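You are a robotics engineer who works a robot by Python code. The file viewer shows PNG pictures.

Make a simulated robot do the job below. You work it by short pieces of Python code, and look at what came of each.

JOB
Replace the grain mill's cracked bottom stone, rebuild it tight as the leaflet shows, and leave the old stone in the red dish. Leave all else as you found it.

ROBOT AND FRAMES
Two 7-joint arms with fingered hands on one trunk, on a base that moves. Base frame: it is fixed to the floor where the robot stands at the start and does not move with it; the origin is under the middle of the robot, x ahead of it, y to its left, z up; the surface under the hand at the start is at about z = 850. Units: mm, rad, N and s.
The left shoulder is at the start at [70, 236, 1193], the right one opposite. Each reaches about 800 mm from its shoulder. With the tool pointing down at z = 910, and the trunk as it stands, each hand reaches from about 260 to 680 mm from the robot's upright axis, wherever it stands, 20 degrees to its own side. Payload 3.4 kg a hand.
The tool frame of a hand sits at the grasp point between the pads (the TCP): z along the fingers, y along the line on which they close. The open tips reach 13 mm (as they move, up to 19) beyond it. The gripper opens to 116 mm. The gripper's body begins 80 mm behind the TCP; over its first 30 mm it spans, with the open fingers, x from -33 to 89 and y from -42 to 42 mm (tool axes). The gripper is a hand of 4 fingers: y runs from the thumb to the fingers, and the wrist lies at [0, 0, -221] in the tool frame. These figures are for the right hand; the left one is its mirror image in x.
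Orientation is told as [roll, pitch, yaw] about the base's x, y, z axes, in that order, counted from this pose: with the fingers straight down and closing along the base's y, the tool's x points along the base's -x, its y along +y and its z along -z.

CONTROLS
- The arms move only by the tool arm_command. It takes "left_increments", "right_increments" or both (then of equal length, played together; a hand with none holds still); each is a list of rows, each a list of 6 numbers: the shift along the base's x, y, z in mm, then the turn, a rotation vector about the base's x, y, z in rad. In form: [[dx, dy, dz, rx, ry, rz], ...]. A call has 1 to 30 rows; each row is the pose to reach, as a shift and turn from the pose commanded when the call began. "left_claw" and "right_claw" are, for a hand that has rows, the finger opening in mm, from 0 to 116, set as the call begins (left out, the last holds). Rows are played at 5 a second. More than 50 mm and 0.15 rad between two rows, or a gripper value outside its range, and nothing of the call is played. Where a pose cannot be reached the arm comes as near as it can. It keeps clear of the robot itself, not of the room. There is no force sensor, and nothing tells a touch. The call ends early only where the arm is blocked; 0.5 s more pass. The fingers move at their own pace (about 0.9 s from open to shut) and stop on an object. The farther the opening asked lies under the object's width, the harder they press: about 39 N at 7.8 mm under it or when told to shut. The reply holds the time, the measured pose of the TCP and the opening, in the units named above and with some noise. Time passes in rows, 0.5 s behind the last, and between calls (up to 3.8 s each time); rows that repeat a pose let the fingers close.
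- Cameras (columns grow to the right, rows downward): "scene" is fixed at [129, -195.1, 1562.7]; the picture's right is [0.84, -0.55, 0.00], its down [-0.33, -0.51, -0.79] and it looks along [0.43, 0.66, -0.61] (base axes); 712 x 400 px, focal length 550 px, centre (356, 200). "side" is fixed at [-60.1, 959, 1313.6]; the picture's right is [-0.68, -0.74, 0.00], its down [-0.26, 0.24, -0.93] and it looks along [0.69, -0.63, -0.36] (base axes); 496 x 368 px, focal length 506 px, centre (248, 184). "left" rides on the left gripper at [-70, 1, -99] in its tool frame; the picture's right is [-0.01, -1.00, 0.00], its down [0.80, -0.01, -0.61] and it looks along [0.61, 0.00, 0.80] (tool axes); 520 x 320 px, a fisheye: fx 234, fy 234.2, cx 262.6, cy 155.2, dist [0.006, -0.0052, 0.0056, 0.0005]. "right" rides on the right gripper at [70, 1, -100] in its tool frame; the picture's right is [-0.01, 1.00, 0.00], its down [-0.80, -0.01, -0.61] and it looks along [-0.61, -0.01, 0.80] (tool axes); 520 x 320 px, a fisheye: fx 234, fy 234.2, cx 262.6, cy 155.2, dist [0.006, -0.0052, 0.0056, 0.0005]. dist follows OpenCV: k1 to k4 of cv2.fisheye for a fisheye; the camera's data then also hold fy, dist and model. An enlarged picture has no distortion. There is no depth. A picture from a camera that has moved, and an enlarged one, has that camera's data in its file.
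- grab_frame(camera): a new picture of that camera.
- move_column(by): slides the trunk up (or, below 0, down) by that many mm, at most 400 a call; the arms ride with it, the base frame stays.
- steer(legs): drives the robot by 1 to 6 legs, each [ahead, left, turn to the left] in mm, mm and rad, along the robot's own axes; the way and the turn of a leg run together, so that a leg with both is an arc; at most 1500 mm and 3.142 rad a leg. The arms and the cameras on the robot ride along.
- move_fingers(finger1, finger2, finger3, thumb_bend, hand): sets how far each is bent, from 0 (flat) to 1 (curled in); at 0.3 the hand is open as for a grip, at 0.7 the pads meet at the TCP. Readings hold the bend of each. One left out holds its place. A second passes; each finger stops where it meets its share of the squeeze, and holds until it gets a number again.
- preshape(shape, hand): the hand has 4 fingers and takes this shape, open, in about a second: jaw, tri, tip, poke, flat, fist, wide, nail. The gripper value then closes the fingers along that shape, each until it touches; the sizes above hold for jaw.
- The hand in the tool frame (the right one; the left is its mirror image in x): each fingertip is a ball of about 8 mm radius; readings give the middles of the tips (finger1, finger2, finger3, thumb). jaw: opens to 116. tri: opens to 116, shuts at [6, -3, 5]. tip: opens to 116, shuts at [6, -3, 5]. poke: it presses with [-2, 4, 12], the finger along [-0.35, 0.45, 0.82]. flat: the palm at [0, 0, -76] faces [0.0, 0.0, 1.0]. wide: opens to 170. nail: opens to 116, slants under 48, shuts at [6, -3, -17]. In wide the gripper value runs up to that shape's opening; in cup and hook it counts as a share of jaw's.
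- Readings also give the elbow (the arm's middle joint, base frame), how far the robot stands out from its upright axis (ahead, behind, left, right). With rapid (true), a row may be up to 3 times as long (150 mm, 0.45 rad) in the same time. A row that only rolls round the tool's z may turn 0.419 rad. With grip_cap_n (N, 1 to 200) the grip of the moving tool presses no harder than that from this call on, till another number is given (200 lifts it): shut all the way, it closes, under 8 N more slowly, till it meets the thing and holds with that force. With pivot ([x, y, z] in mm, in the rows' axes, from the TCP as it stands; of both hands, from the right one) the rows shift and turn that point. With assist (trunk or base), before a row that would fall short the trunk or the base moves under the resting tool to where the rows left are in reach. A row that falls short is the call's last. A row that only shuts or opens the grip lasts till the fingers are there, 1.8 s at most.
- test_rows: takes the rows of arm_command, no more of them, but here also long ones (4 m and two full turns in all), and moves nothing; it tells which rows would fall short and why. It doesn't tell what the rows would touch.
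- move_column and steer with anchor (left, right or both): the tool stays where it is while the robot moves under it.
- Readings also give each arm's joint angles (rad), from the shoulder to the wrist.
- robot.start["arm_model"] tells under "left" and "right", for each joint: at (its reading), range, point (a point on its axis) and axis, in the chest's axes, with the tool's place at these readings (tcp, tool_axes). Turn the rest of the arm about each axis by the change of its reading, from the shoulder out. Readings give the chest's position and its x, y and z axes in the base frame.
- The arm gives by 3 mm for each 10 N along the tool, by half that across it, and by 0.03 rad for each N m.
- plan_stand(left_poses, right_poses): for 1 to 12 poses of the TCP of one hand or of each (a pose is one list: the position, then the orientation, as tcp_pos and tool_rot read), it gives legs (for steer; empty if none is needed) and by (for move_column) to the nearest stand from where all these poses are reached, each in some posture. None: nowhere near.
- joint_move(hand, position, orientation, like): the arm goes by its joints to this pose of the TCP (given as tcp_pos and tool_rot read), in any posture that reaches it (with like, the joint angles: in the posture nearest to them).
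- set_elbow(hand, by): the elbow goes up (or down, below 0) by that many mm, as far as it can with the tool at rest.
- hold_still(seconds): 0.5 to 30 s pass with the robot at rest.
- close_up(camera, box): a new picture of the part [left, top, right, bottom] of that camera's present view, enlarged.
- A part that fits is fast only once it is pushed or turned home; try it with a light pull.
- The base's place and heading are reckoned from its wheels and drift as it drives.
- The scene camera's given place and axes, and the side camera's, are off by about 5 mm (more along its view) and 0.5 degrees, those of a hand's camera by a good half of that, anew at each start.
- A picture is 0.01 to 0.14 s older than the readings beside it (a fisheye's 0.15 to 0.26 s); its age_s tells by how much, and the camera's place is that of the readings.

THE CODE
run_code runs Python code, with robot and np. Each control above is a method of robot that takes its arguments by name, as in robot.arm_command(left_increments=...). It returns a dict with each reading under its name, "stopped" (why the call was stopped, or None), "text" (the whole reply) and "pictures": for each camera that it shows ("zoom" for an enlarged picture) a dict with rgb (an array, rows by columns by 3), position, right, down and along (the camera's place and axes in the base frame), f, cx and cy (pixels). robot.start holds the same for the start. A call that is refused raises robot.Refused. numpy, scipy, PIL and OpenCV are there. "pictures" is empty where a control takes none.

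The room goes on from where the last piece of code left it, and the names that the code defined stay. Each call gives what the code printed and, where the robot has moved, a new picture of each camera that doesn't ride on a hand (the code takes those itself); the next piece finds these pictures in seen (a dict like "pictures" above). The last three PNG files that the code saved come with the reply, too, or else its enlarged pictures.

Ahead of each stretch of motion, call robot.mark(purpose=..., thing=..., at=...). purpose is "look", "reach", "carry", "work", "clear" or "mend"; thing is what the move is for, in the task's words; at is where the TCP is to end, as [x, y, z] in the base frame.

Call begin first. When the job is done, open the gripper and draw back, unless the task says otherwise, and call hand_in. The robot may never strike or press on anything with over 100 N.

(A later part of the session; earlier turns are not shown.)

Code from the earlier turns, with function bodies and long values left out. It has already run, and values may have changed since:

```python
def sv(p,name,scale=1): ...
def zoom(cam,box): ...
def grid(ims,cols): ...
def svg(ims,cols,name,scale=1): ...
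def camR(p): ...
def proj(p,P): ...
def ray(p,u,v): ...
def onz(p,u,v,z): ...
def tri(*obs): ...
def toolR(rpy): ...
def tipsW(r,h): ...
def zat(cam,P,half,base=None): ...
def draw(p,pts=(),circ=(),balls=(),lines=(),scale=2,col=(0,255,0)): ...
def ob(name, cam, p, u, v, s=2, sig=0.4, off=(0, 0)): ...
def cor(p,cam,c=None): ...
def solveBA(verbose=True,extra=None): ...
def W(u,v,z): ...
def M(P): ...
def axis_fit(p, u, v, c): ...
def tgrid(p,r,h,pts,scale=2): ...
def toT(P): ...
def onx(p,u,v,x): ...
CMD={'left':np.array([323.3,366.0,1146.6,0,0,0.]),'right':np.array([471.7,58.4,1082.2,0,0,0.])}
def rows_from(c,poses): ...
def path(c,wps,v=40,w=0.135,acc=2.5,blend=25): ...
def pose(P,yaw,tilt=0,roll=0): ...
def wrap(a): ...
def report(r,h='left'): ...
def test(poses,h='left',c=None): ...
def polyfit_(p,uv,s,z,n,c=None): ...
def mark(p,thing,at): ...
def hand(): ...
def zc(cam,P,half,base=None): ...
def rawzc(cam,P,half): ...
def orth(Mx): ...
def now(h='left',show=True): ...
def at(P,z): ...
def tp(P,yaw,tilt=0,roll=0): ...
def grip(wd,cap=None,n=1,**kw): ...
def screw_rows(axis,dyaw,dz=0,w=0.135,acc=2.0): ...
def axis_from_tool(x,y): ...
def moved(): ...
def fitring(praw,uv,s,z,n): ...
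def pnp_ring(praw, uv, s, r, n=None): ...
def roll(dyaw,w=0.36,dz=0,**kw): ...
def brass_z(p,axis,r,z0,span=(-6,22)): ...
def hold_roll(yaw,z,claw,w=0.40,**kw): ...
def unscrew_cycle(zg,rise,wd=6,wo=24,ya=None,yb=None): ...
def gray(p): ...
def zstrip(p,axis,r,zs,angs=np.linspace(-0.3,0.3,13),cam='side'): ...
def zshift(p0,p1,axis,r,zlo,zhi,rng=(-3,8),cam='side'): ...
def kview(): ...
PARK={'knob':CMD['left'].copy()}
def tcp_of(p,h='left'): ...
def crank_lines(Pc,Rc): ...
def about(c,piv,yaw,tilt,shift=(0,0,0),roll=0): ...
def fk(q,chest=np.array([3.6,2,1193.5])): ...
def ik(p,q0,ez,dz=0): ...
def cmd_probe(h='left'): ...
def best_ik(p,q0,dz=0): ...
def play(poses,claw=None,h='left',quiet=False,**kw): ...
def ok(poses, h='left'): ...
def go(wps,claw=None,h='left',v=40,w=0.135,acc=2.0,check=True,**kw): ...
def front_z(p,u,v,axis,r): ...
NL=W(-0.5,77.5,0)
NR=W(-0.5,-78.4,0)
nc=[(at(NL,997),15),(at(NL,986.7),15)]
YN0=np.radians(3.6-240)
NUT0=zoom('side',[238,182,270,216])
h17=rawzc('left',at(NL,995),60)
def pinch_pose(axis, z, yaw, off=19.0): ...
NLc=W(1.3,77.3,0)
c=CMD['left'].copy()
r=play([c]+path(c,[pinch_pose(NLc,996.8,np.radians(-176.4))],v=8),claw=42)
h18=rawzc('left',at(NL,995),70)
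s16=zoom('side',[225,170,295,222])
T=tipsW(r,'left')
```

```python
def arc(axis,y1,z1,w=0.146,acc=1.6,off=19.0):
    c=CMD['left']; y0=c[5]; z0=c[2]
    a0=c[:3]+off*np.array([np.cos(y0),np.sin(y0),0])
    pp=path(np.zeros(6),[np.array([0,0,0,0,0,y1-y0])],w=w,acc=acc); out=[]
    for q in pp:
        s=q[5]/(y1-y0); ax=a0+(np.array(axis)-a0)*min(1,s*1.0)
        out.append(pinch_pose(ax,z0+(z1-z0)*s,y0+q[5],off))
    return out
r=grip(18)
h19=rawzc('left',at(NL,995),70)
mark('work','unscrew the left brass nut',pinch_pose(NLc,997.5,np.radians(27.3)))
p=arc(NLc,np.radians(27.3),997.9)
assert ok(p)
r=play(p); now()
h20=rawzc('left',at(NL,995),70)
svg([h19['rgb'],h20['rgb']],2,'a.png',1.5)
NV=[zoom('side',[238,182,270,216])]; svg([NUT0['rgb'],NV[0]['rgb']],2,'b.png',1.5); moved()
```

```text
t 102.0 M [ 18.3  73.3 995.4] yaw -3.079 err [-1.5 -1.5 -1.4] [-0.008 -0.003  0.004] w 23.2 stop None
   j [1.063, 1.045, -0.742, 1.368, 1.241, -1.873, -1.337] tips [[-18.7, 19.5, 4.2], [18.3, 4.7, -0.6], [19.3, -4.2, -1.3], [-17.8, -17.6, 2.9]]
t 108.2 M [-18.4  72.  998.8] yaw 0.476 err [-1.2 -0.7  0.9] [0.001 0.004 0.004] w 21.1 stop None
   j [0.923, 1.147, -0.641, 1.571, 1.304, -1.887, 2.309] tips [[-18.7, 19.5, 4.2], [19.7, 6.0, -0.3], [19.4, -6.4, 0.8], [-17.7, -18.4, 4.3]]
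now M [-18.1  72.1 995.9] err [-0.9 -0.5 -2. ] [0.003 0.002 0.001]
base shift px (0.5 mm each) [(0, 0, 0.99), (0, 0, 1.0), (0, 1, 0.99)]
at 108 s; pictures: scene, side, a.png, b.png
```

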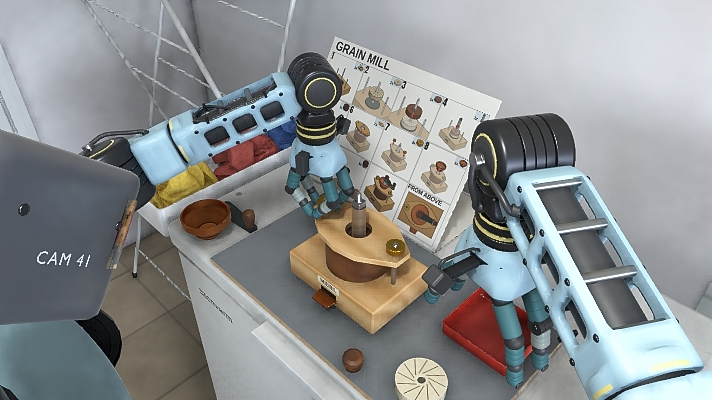

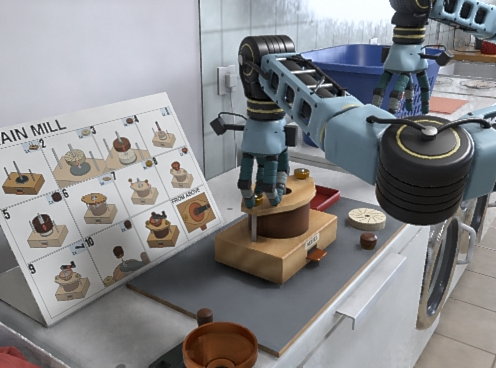

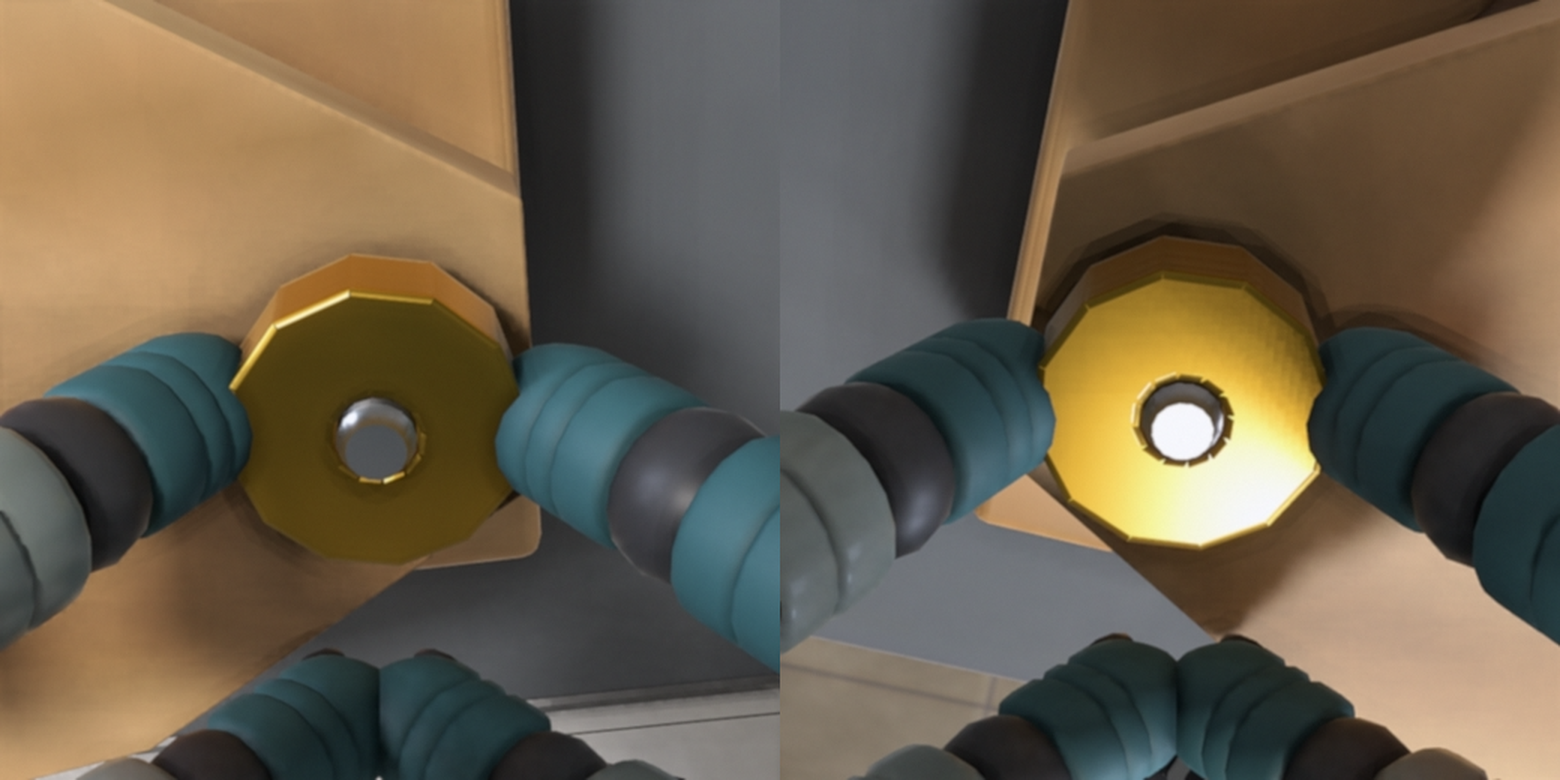

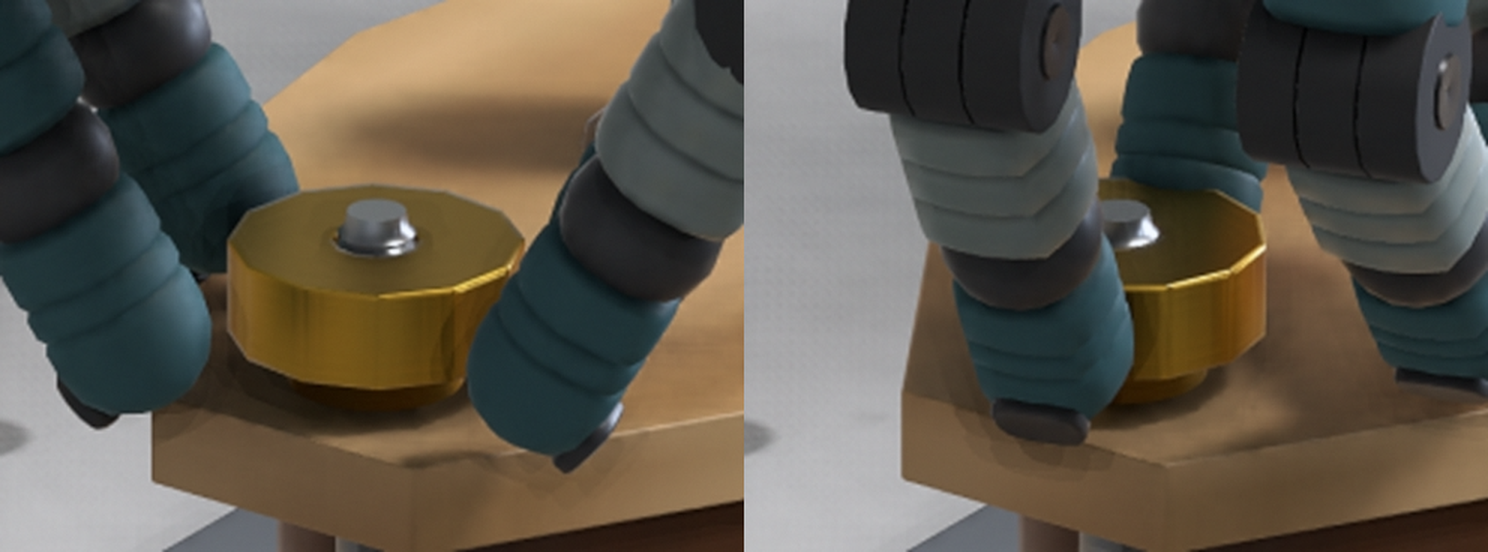

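```python
def zshift(p0,p1,axis,r,zlo,zhi,rng=(-3,8),cam='side',angs=np.linspace(-0.3,0.3,13)):
    zs=np.arange(zlo,zhi,0.05); a=np.gradient(zstrip(p0,axis,r,zs,angs,cam),axis=0); best=[]
    zz=np.arange(zlo+rng[0],zhi+rng[1],0.05); b=np.gradient(zstrip(p1,axis,r,zz,angs,cam),axis=0)
    for k in range(len(zz)-len(zs)):
        s=b[k:k+len(zs)]; best.append((a*s).sum()/np.sqrt((a*a).sum()*(s*s).sum()))
    k=int(np.argmax(best)); return round(rng[0]+k*0.05,2),round(float(best[k]),2)
AN=np.linspace(0.25,0.6,11)
print(zshift(NUT0,NV[0],NL,14.7,985,999.5,angs=AN))
def pinch_cycle(axis,ya,yb,z,dz,wd=18,wo=40,**kw):
    c=CMD['left'].copy()
    play([c]+arc(axis,ya,z,w=0.3),claw=wo,quiet=True,rapid=True)
    c=CMD['left'].copy()
    return play([c]+arc(axis,yb,z+dz),claw=wd,quiet=True,**kw)
NRISE=0.75; YLA,YLB=np.radians(27.3-210),np.radians(27.3); NSTROKES=1
for i in range(5):
    r=pinch_cycle(NLc,YLA,YLB,996.8+NRISE,1.7); NSTROKES+=1; report(r)
    NV.append(zoom('side',[238,182,270,216])); d,q=zshift(NV[-2],NV[-1],NL,14.7,985.5+NRISE,999+NRISE,angs=AN); NRISE+=d; print('step',d,q,'rise',NRISE)
    if abs(d-0.73)>0.3: break
svg([k['rgb'] for k in NV[-2:]],2,'b.png',1.5); moved()
sv(rawzc('left',at(NL,995),70),'a.png',1.5)
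```

```text
(0.85, 0.95)
t 119.3 M [-17.7  72.2 998.1] yaw 0.476 err [-0.6 -0.4 -1.1] [-0.003  0.003 -0.   ] w 20.9 stop None
   j [0.958, 1.162, -0.682, 1.571, 1.328, -1.876, 2.313] tips [[-19.5, 19.2, 5.0], [19.4, 6.4, 1.2], [18.9, -5.6, 0.9], [-18.9, -19.9, 3.6]]
step 0.75 0.98 rise 1.5
t 130.3 M [-19.4  71.8 999.2] yaw 0.476 err [-2.1 -1.1 -0.8] [-0.     0.009 -0.   ] w 20.3 stop None
   j [0.934, 1.152, -0.658, 1.567, 1.314, -1.887, 2.309] tips [[-18.5, 18.8, 5.0], [18.8, 5.5, 1.1], [18.9, -6.2, 1.0], [-18.5, -19.8, 4.2]]
step 0.75 0.98 rise 2.25
t 141.5 M [ -16.4   72.  1000.2] yaw 0.476 err [ 0.8 -0.3 -0.5] [0.003 0.006 0.001] w 19.8 stop None
   j [0.962, 1.154, -0.665, 1.569, 1.318, -1.901, 2.311] tips [[-19.4, 19.0, 5.0], [19.0, 7.5, 1.0], [18.3, -7.5, 0.6], [-18.3, -19.4, 4.0]]
step 0.7 0.98 rise 2.95
t 153.0 M [ -18.5   71.3 1001.9] yaw 0.476 err [-1.2 -1.4  0.4] [ 0.002  0.004 -0.001] w 20.0 stop None
   j [0.965, 1.155, -0.674, 1.569, 1.325, -1.897, 2.313] tips [[-19.5, 19.8, 5.8], [19.7, 7.0, 1.0], [19.8, -6.3, 0.4], [-18.3, -19.3, 4.1]]
step 1.6 0.98 rise 4.550000000000001
base shift px (0.5 mm each) [(0, 0, 0.97), (0, 0, 1.0), (0, 5, 0.99)]
at 153 s; pictures: scene, side, b.png, a.png
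```

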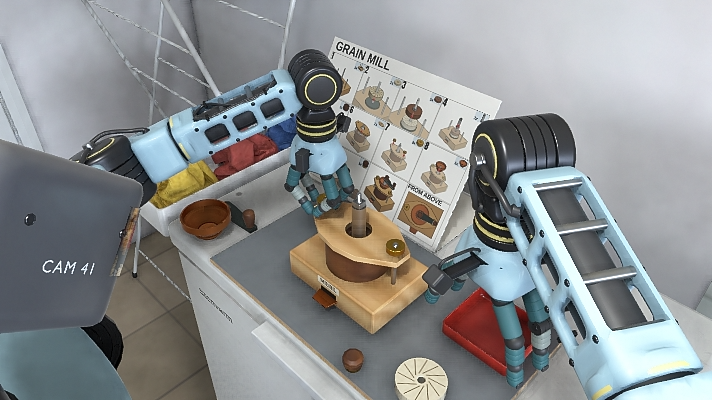

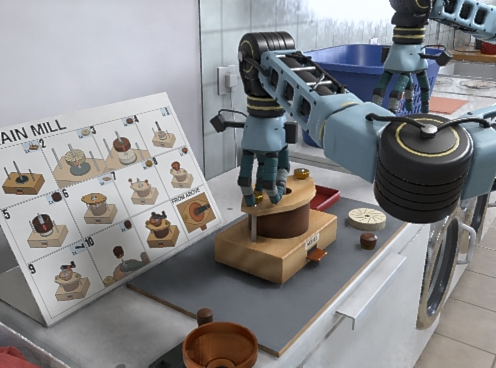

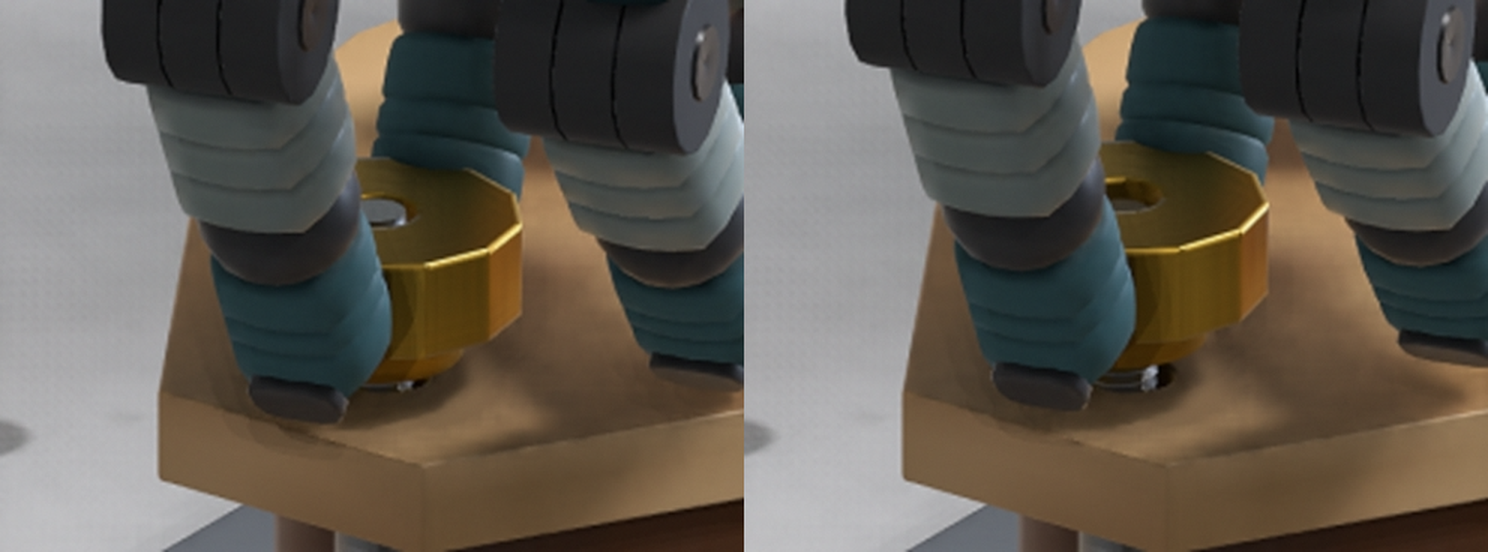

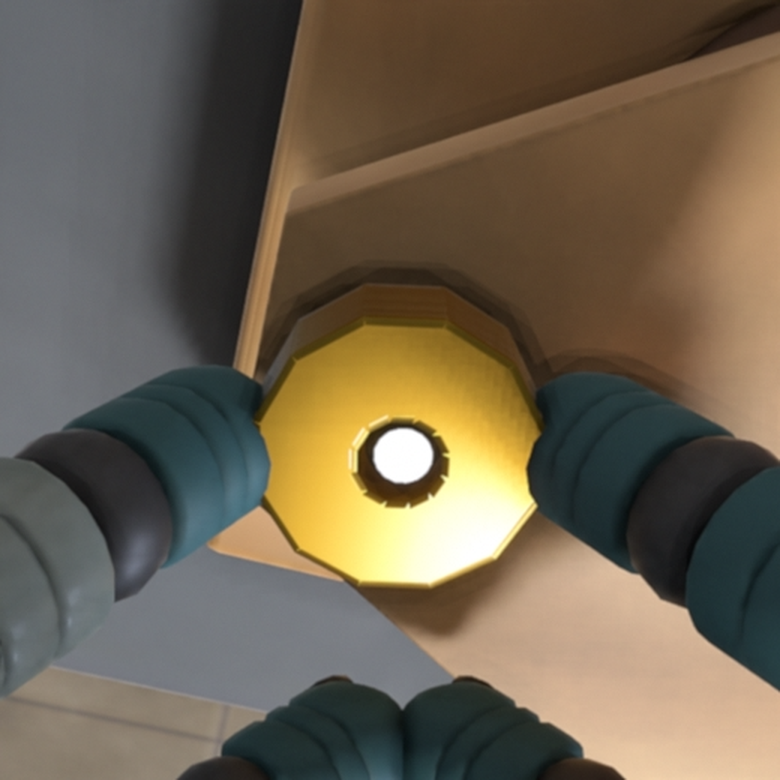

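```python
PNL=W(-122,138,859)
mark('carry','left brass nut to a free place on the mat',pinch_pose(PNL,874,YLB))
c=CMD['left'].copy(); c[2]=1028
r=go([c],v=7)
a=zoom('side',[228,168,278,212]); sv(a,'a.png',2)
b=zc('scene',at(NL,1005),18); sv(b,'b.png',2)
NUPL=(CMD['left'].copy(),a,b,rawzc('left',at(NL,1020),70)); sv(NUPL[3],'c.png',1.5)
```

```text
t 154.8 M [ -17.8   71.9 1028.2] yaw 0.476 err [-0.6 -0.7  0.2] [ 0.002  0.004 -0.001] w 20.1 stop None
   j [1.044, 1.152, -0.693, 1.557, 1.342, -1.951, 2.314] tips [[-19.5, 19.8, 5.8], [18.5, 5.7, 0.2], [19.8, -6.3, 0.4], [-17.8, -18.4, 4.0]]
at 155 s; pictures: scene, side, a.png, b.png, c.png
```

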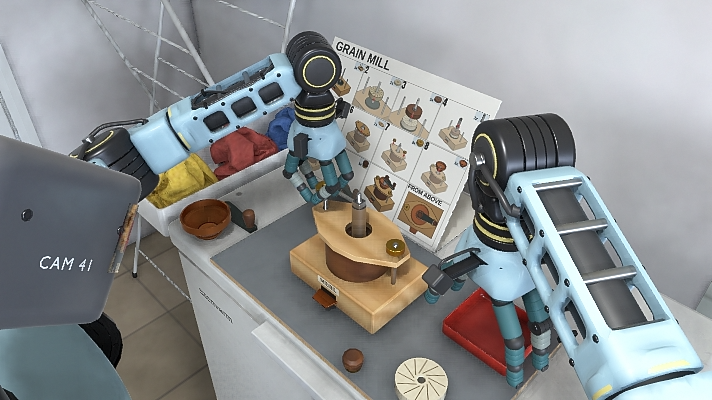

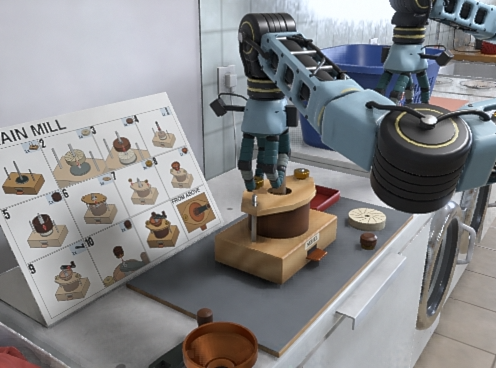

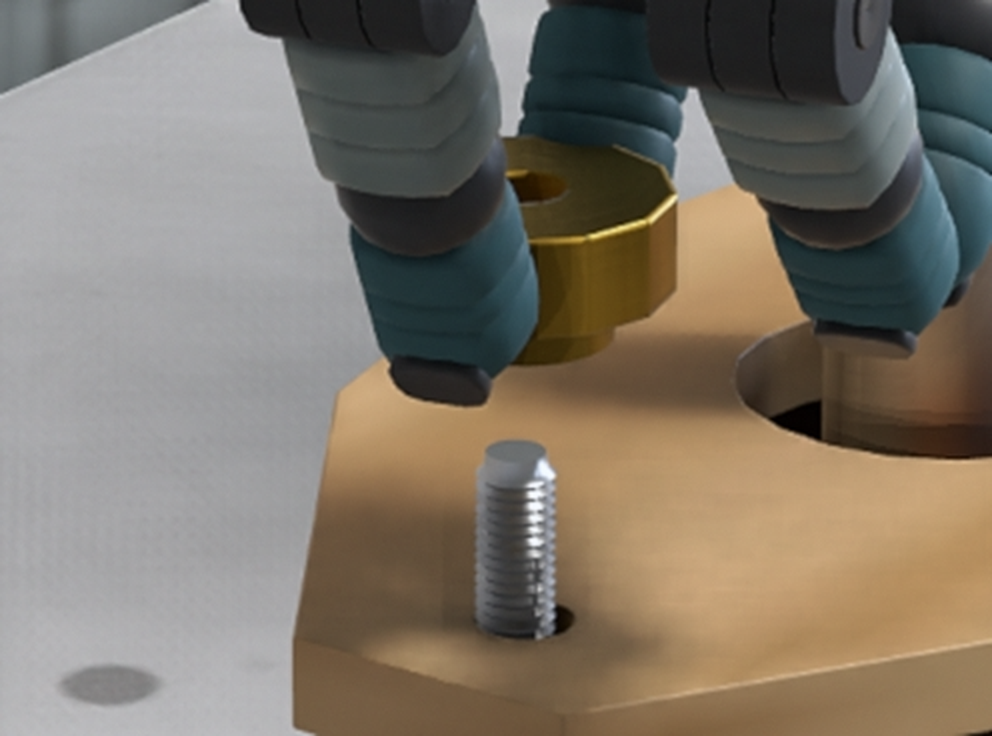

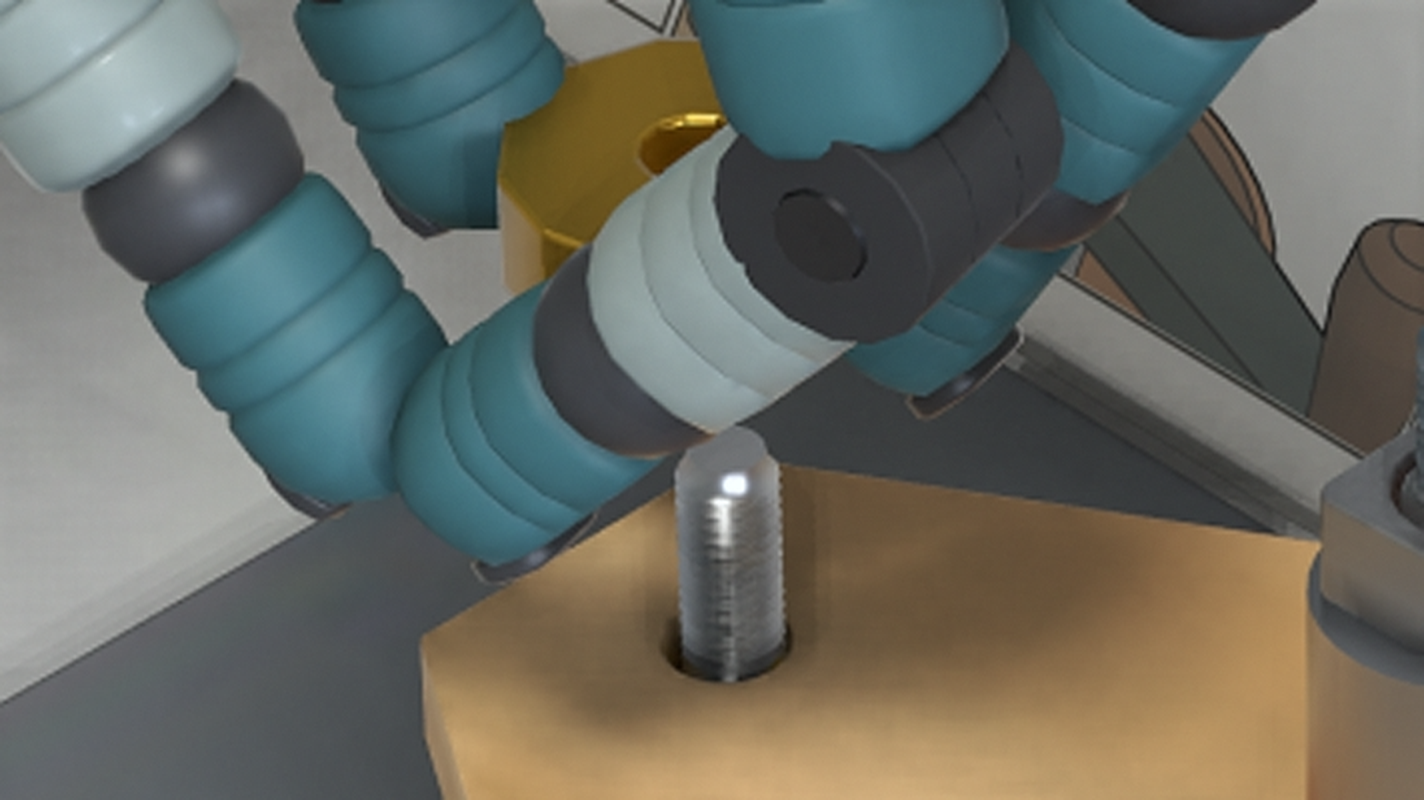

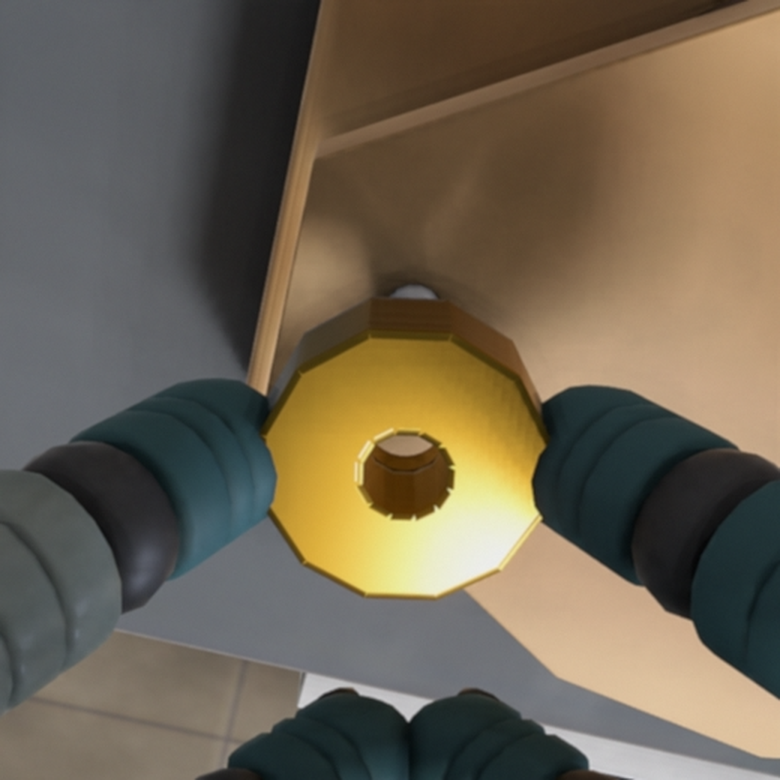

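```python
r=go([pinch_pose(W(-60,118,0),1026,YLB),pinch_pose(PNL,965,YLB),pinch_pose(PNL,893,YLB),(pinch_pose(PNL,873.8,YLB),6)])
PARK['nutL']=CMD['left'].copy()
sv(zc('side',at(PNL,868),22),'a.png',2); sv(rawzc('left',at(PNL,870),70),'b.png',1.5)
```

```text
t 157.9 M [-142.   131.4  874.3] yaw 0.476 err [-1.2 -2.   0.5] [ 0.003  0.004 -0.001] w 20.1 stop None
   j [0.648, 1.759, -1.038, 1.984, 1.557, -1.164, 2.318] tips [[-19.5, 19.8, 5.8], [18.5, 5.7, 0.2], [19.8, -6.3, 0.4], [-18.6, -18.9, 4.3]]
at 158 s; pictures: scene, side, a.png, b.png
```

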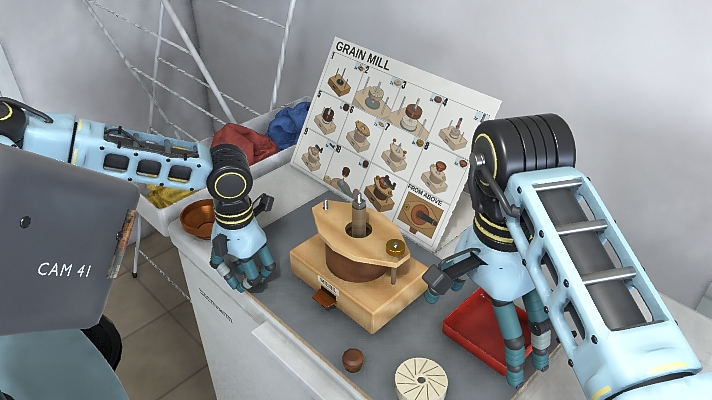

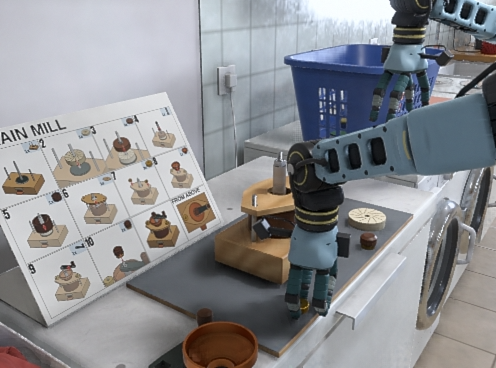

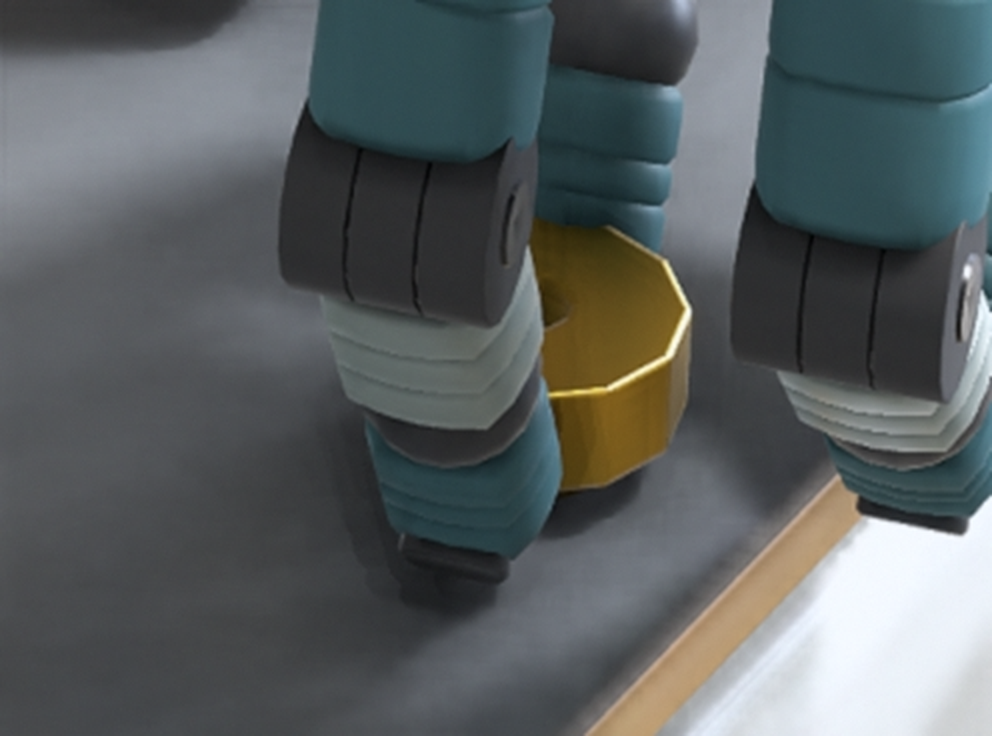

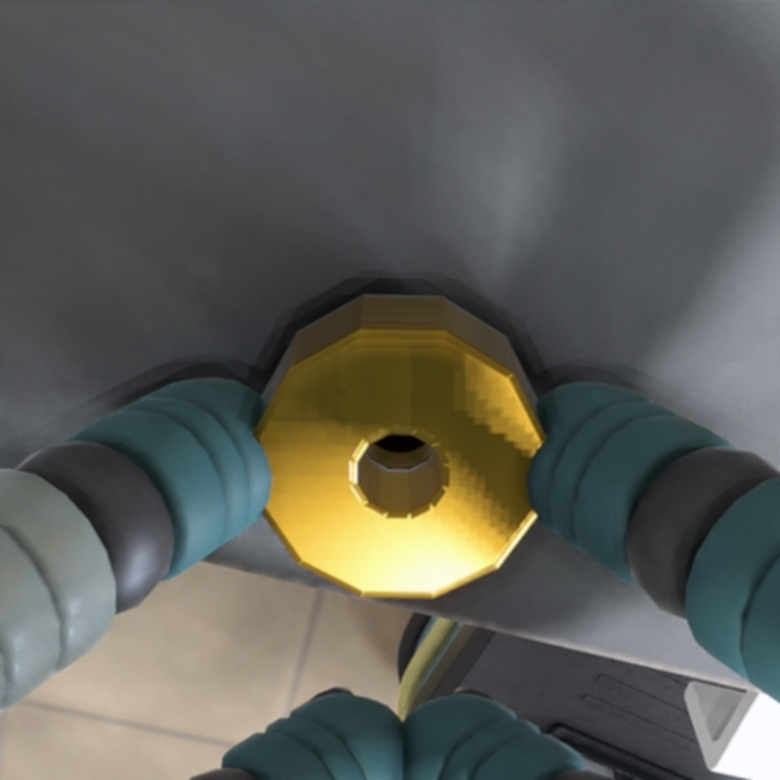

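```python
mark('clear','let go of the left brass nut',pinch_pose(PNL,930,YLB))
play([CMD['left']],claw=42,quiet=True)
YR0=np.radians(-176.0); NRc=NR+[1.2,1.0,0]
mark('reach','right brass nut',pinch_pose(NRc,997,YR0,-19))
r=go([pinch_pose(PNL,915,YLB),pose(W(-135,60,1020),-0.7),pose(W(-85,-75,1045),-2.2),pinch_pose(NRc,1035,YR0,-19),(pinch_pose(NRc,1016,YR0,-19),12)],w=0.25,rapid=True)
now()
ncr=[(at(NR,997),15),(at(NR,986.7),15)]
h21=rawzc('left',at(NR,995),70); sv({'rgb':draw(cor(h21,'left'),circ=ncr,pts=[at(NR,1000.2)],scale=2)},'a.png')
s21=zc('scene',at(NR,1005),25); T=tipsW(r,'left'); sv({'rgb':draw(s21,circ=ncr,balls=[(t,8) for t in T],scale=2)},'b.png')
print(r['left_elbow'])
```

```text
t 163.7 M [ -19.2  -76.  1015.7] yaw -3.072 err [-1.  -1.4 -0.3] [-0.006  0.003 -0.002] w 41.7 stop None
   j [1.353, 0.934, -1.127, 1.621, 1.456, -1.838, -0.859] tips [[-18.8, 29.5, 4.9], [18.9, 28.6, 5.1], [19.5, -28.8, 4.4], [-18.5, -28.8, 4.9]]
now M [ -18.5  -74.3 1015.1] err [-0.7  0.5 -0.9] [-0.007  0.003 -0.004]
[250.2, 443.7, 1163.2]
at 164 s; pictures: scene, side, a.png, b.png
```

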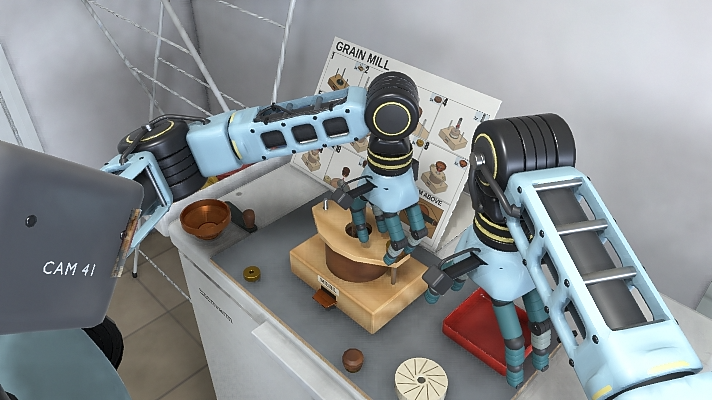

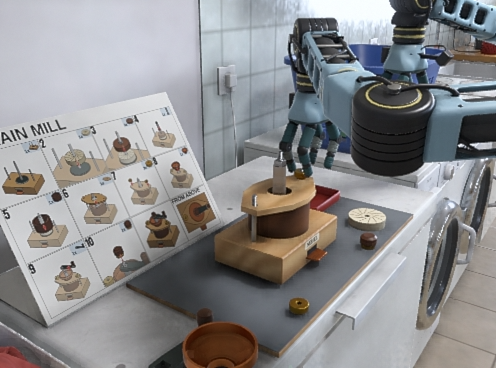

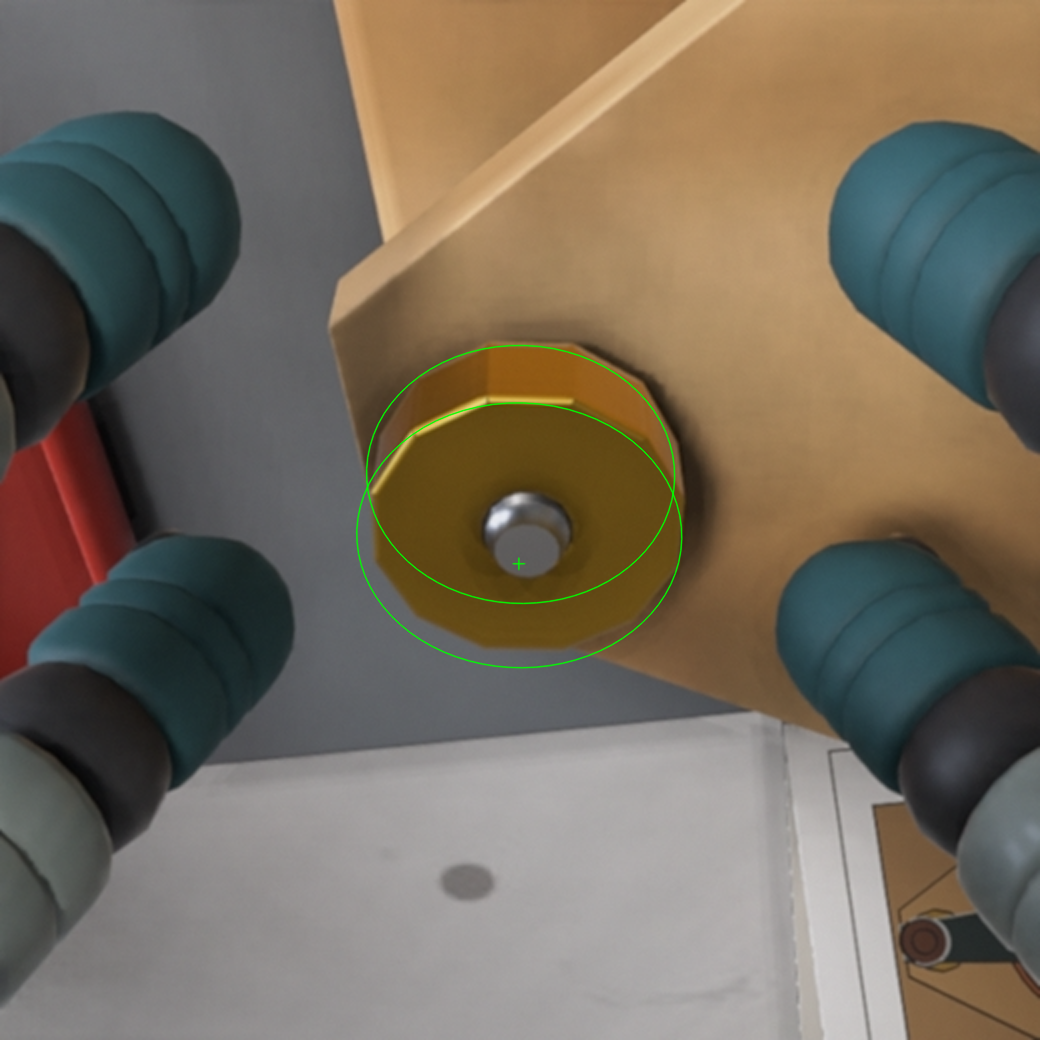

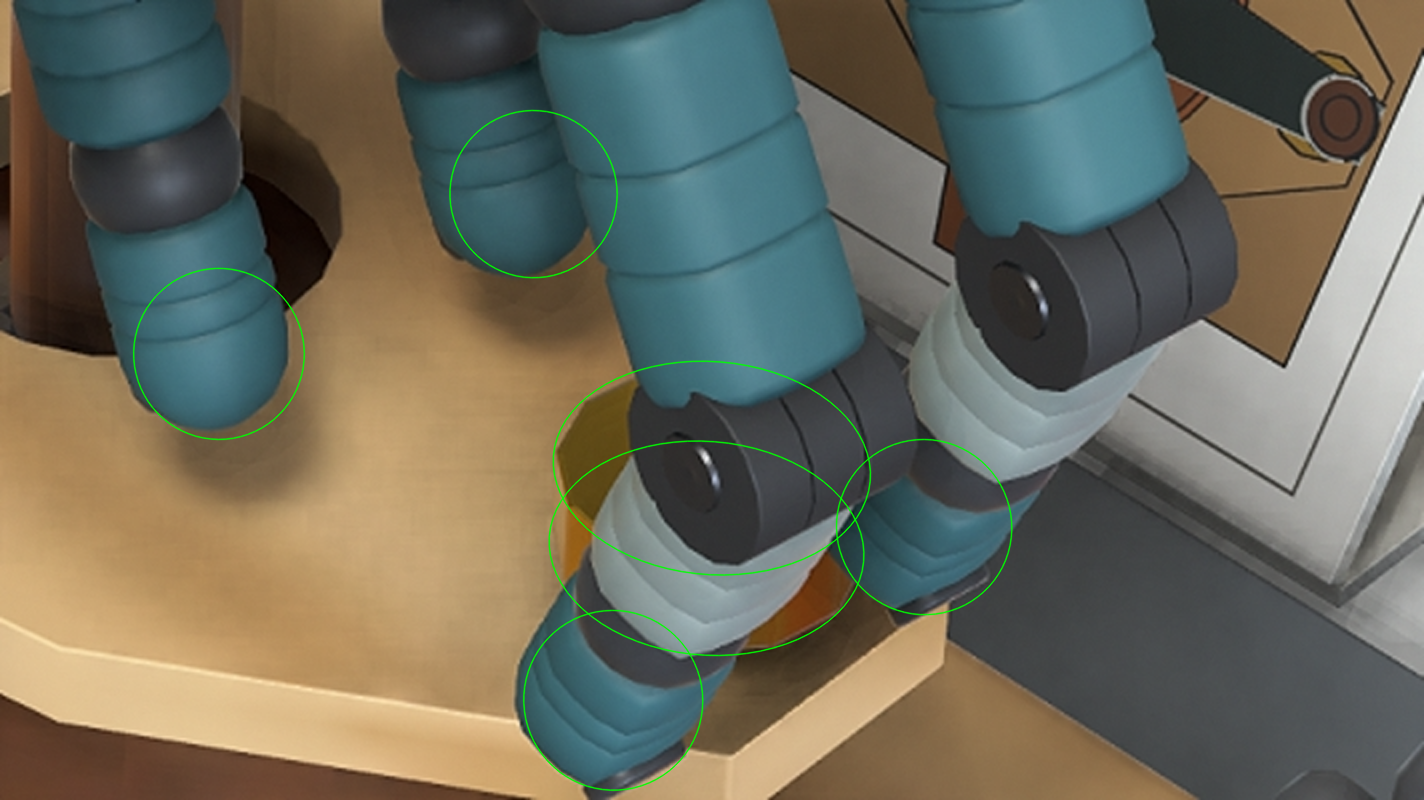

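```python
NRc=NR+[0.9,0.3,0]
r=go([pinch_pose(NRc,996.8,YR0,-19)],v=9)
def nrv(): return zoom('side',[286,160,318,190]),zoom('right',[438,125,468,155])
NR0=nrv()
mark('work','unscrew the right brass nut',pinch_pose(NRc,997.5,YLB,-19))
p=[CMD['left'].copy()]+arc(NRc,YLB,997.9,off=-19)
assert ok(p)
r=play(p,claw=18); now()
RV=[nrv()]
svg([NR0[0]['rgb'],RV[0][0]['rgb'],NR0[1]['rgb'],RV[0][1]['rgb']],2,'b.png',1.4); moved()
sv(rawzc('left',at(NR,995),70),'a.png',1.5)
```

```text
t 165.1 M [-19.4 -76.8 997.3] yaw -3.072 err [-0.8 -1.5  0.5] [-0.006  0.003 -0.   ] w 41.7 stop None
   j [1.314, 0.942, -1.136, 1.634, 1.436, -1.799, -0.857] tips [[-18.8, 29.5, 4.9], [18.9, 28.6, 5.1], [19.5, -28.8, 4.4], [-18.5, -28.8, 4.9]]
t 171.9 M [ 19.6 -74.2 997.3] yaw 0.476 err [ 1.  -0.6 -0.6] [-0.001  0.005  0.002] w 17.9 stop None
   j [1.262, 0.808, -1.011, 1.426, 1.302, -1.862, 2.566] tips [[-18.9, 17.6, 4.1], [18.9, 17.9, 5.7], [19.4, -20.9, 5.6], [-17.9, -16.8, 4.3]]
now M [ 17.4 -74.3 998.5] err [-1.2 -1.2  0.6] [0.002 0.006 0.001]
base shift px (0.5 mm each) [(0, 0, 0.98), (0, 0, 1.0), (0, 5, 0.99)]
at 172 s; pictures: scene, side, b.png, a.png
```

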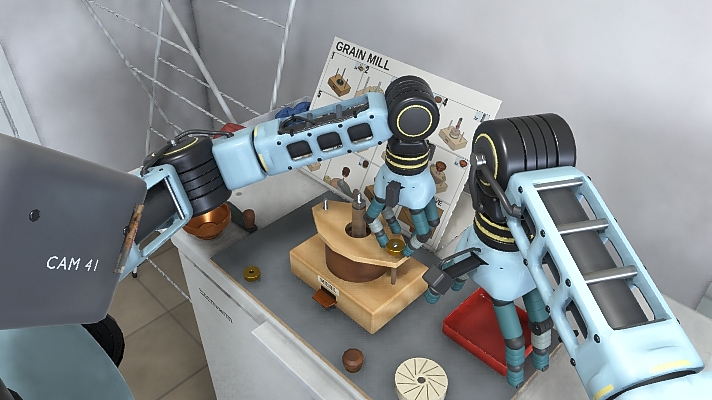

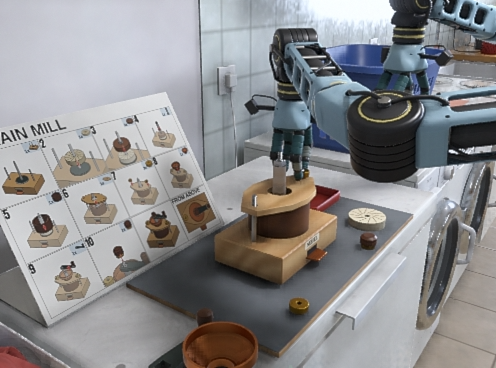

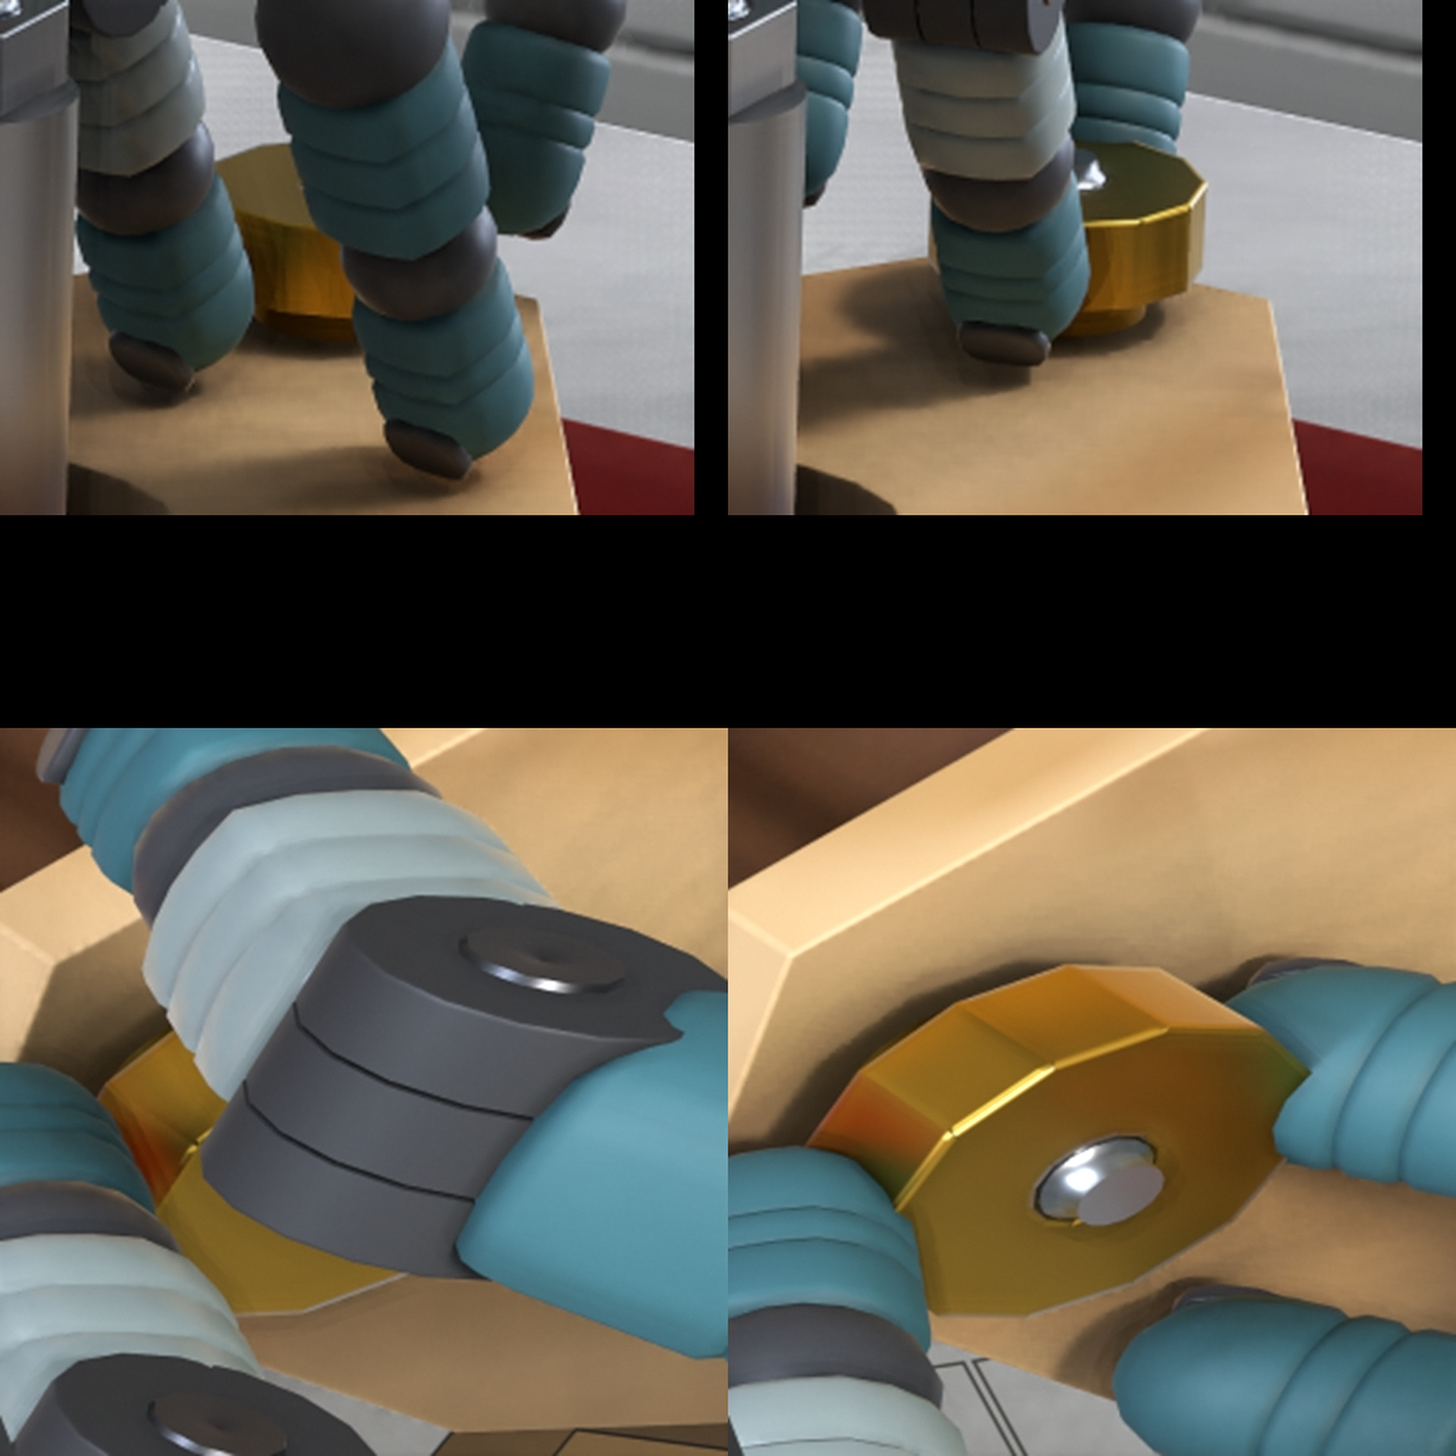

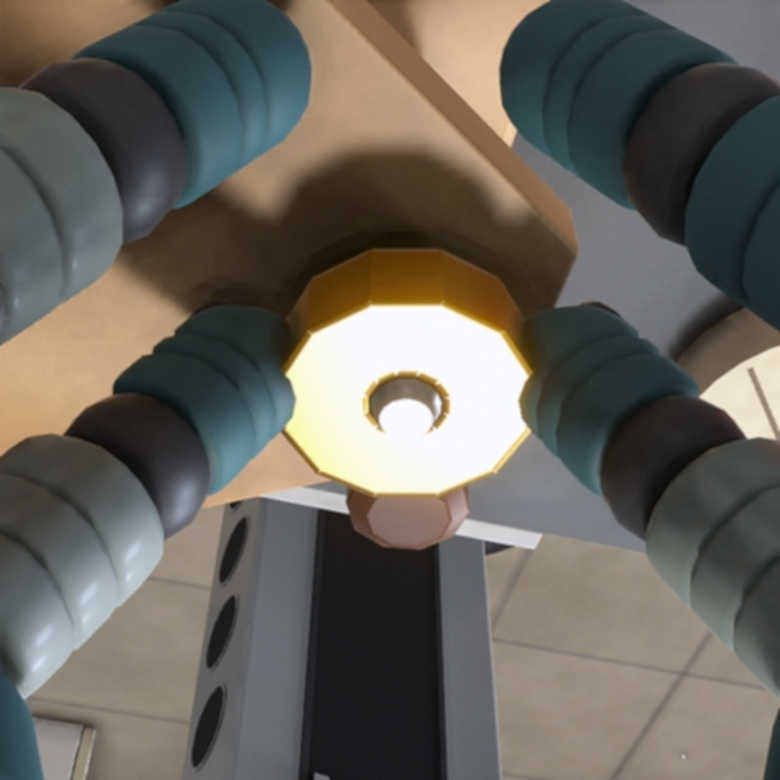

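```python
def pinch_cycle(axis,ya,yb,z,dz,wd=18,wo=40,off=19,**kw):
    c=CMD['left'].copy()
    play([c]+arc(axis,ya,z,w=0.3,off=off),claw=wo,quiet=True,rapid=True)
    c=CMD['left'].copy()
    return play([c]+arc(axis,yb,z+dz,off=off),claw=wd,quiet=True,**kw)
RRISE=0.7
for i in range(5):
    r=pinch_cycle(NRc,YLA,YLB,996.8+RRISE,1.9,wd=16,off=-19); report(r)
    RV.append(nrv()); d,q=zshift(RV[-2][0],RV[-1][0],NR,14.7,985.5+RRISE,999+RRISE,angs=AN); RRISE+=d; print('step',d,q,'rise',RRISE)
    if abs(d-0.73)>0.3: break
svg([k[0]['rgb'] for k in RV[-2:]],2,'b.png',1.5); moved()
sv(rawzc('left',at(NR,995),70),'a.png',1.5)
```

```text
t 186.8 M [ 19.5 -75.1 998.8] yaw 0.476 err [ 1.1 -1.5 -0.6] [ 0.     0.001 -0.   ] w 20.9 stop None
   j [1.271, 0.817, -1.025, 1.435, 1.312, -1.854, 2.571] tips [[-18.7, 3.3, -1.6], [18.6, 19.3, 3.2], [19.1, -19.7, 4.8], [-17.4, -8.7, 0.1]]
step 0.65 0.99 rise 1.35
t 197.8 M [ 16.6 -74.8 997.5] yaw 0.476 err [-1.8 -1.8 -2.5] [0.001 0.009 0.003] w 19.3 stop None
   j [1.279, 0.813, -1.033, 1.422, 1.318, -1.859, 2.571] tips [[-18.9, 3.1, -0.9], [18.8, 19.4, 3.9], [19.2, -20.4, 4.3], [-18.1, -9.3, 1.2]]
step 0.7 0.99 rise 2.05
t 212.9 M [ 19.4 -73.8 998.2] yaw 0.476 err [ 0.7 -0.3 -2.5] [ 0.001 -0.003 -0.001] w 21.0 stop None
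   j [1.265, 0.815, -1.011, 1.438, 1.302, -1.861, 2.567] tips [[-19.2, 2.2, -2.5], [18.9, 18.6, 3.4], [19.3, -18.1, 3.6], [-17.6, -8.0, -0.6]]
step -0.25 0.94 rise 1.7999999999999998
base shift px (0.5 mm each) [(2, 2, 0.94), (-2, 1, 0.99), (2, 4, 0.99)]
at 213 s; pictures: scene, side, b.png, a.png
```

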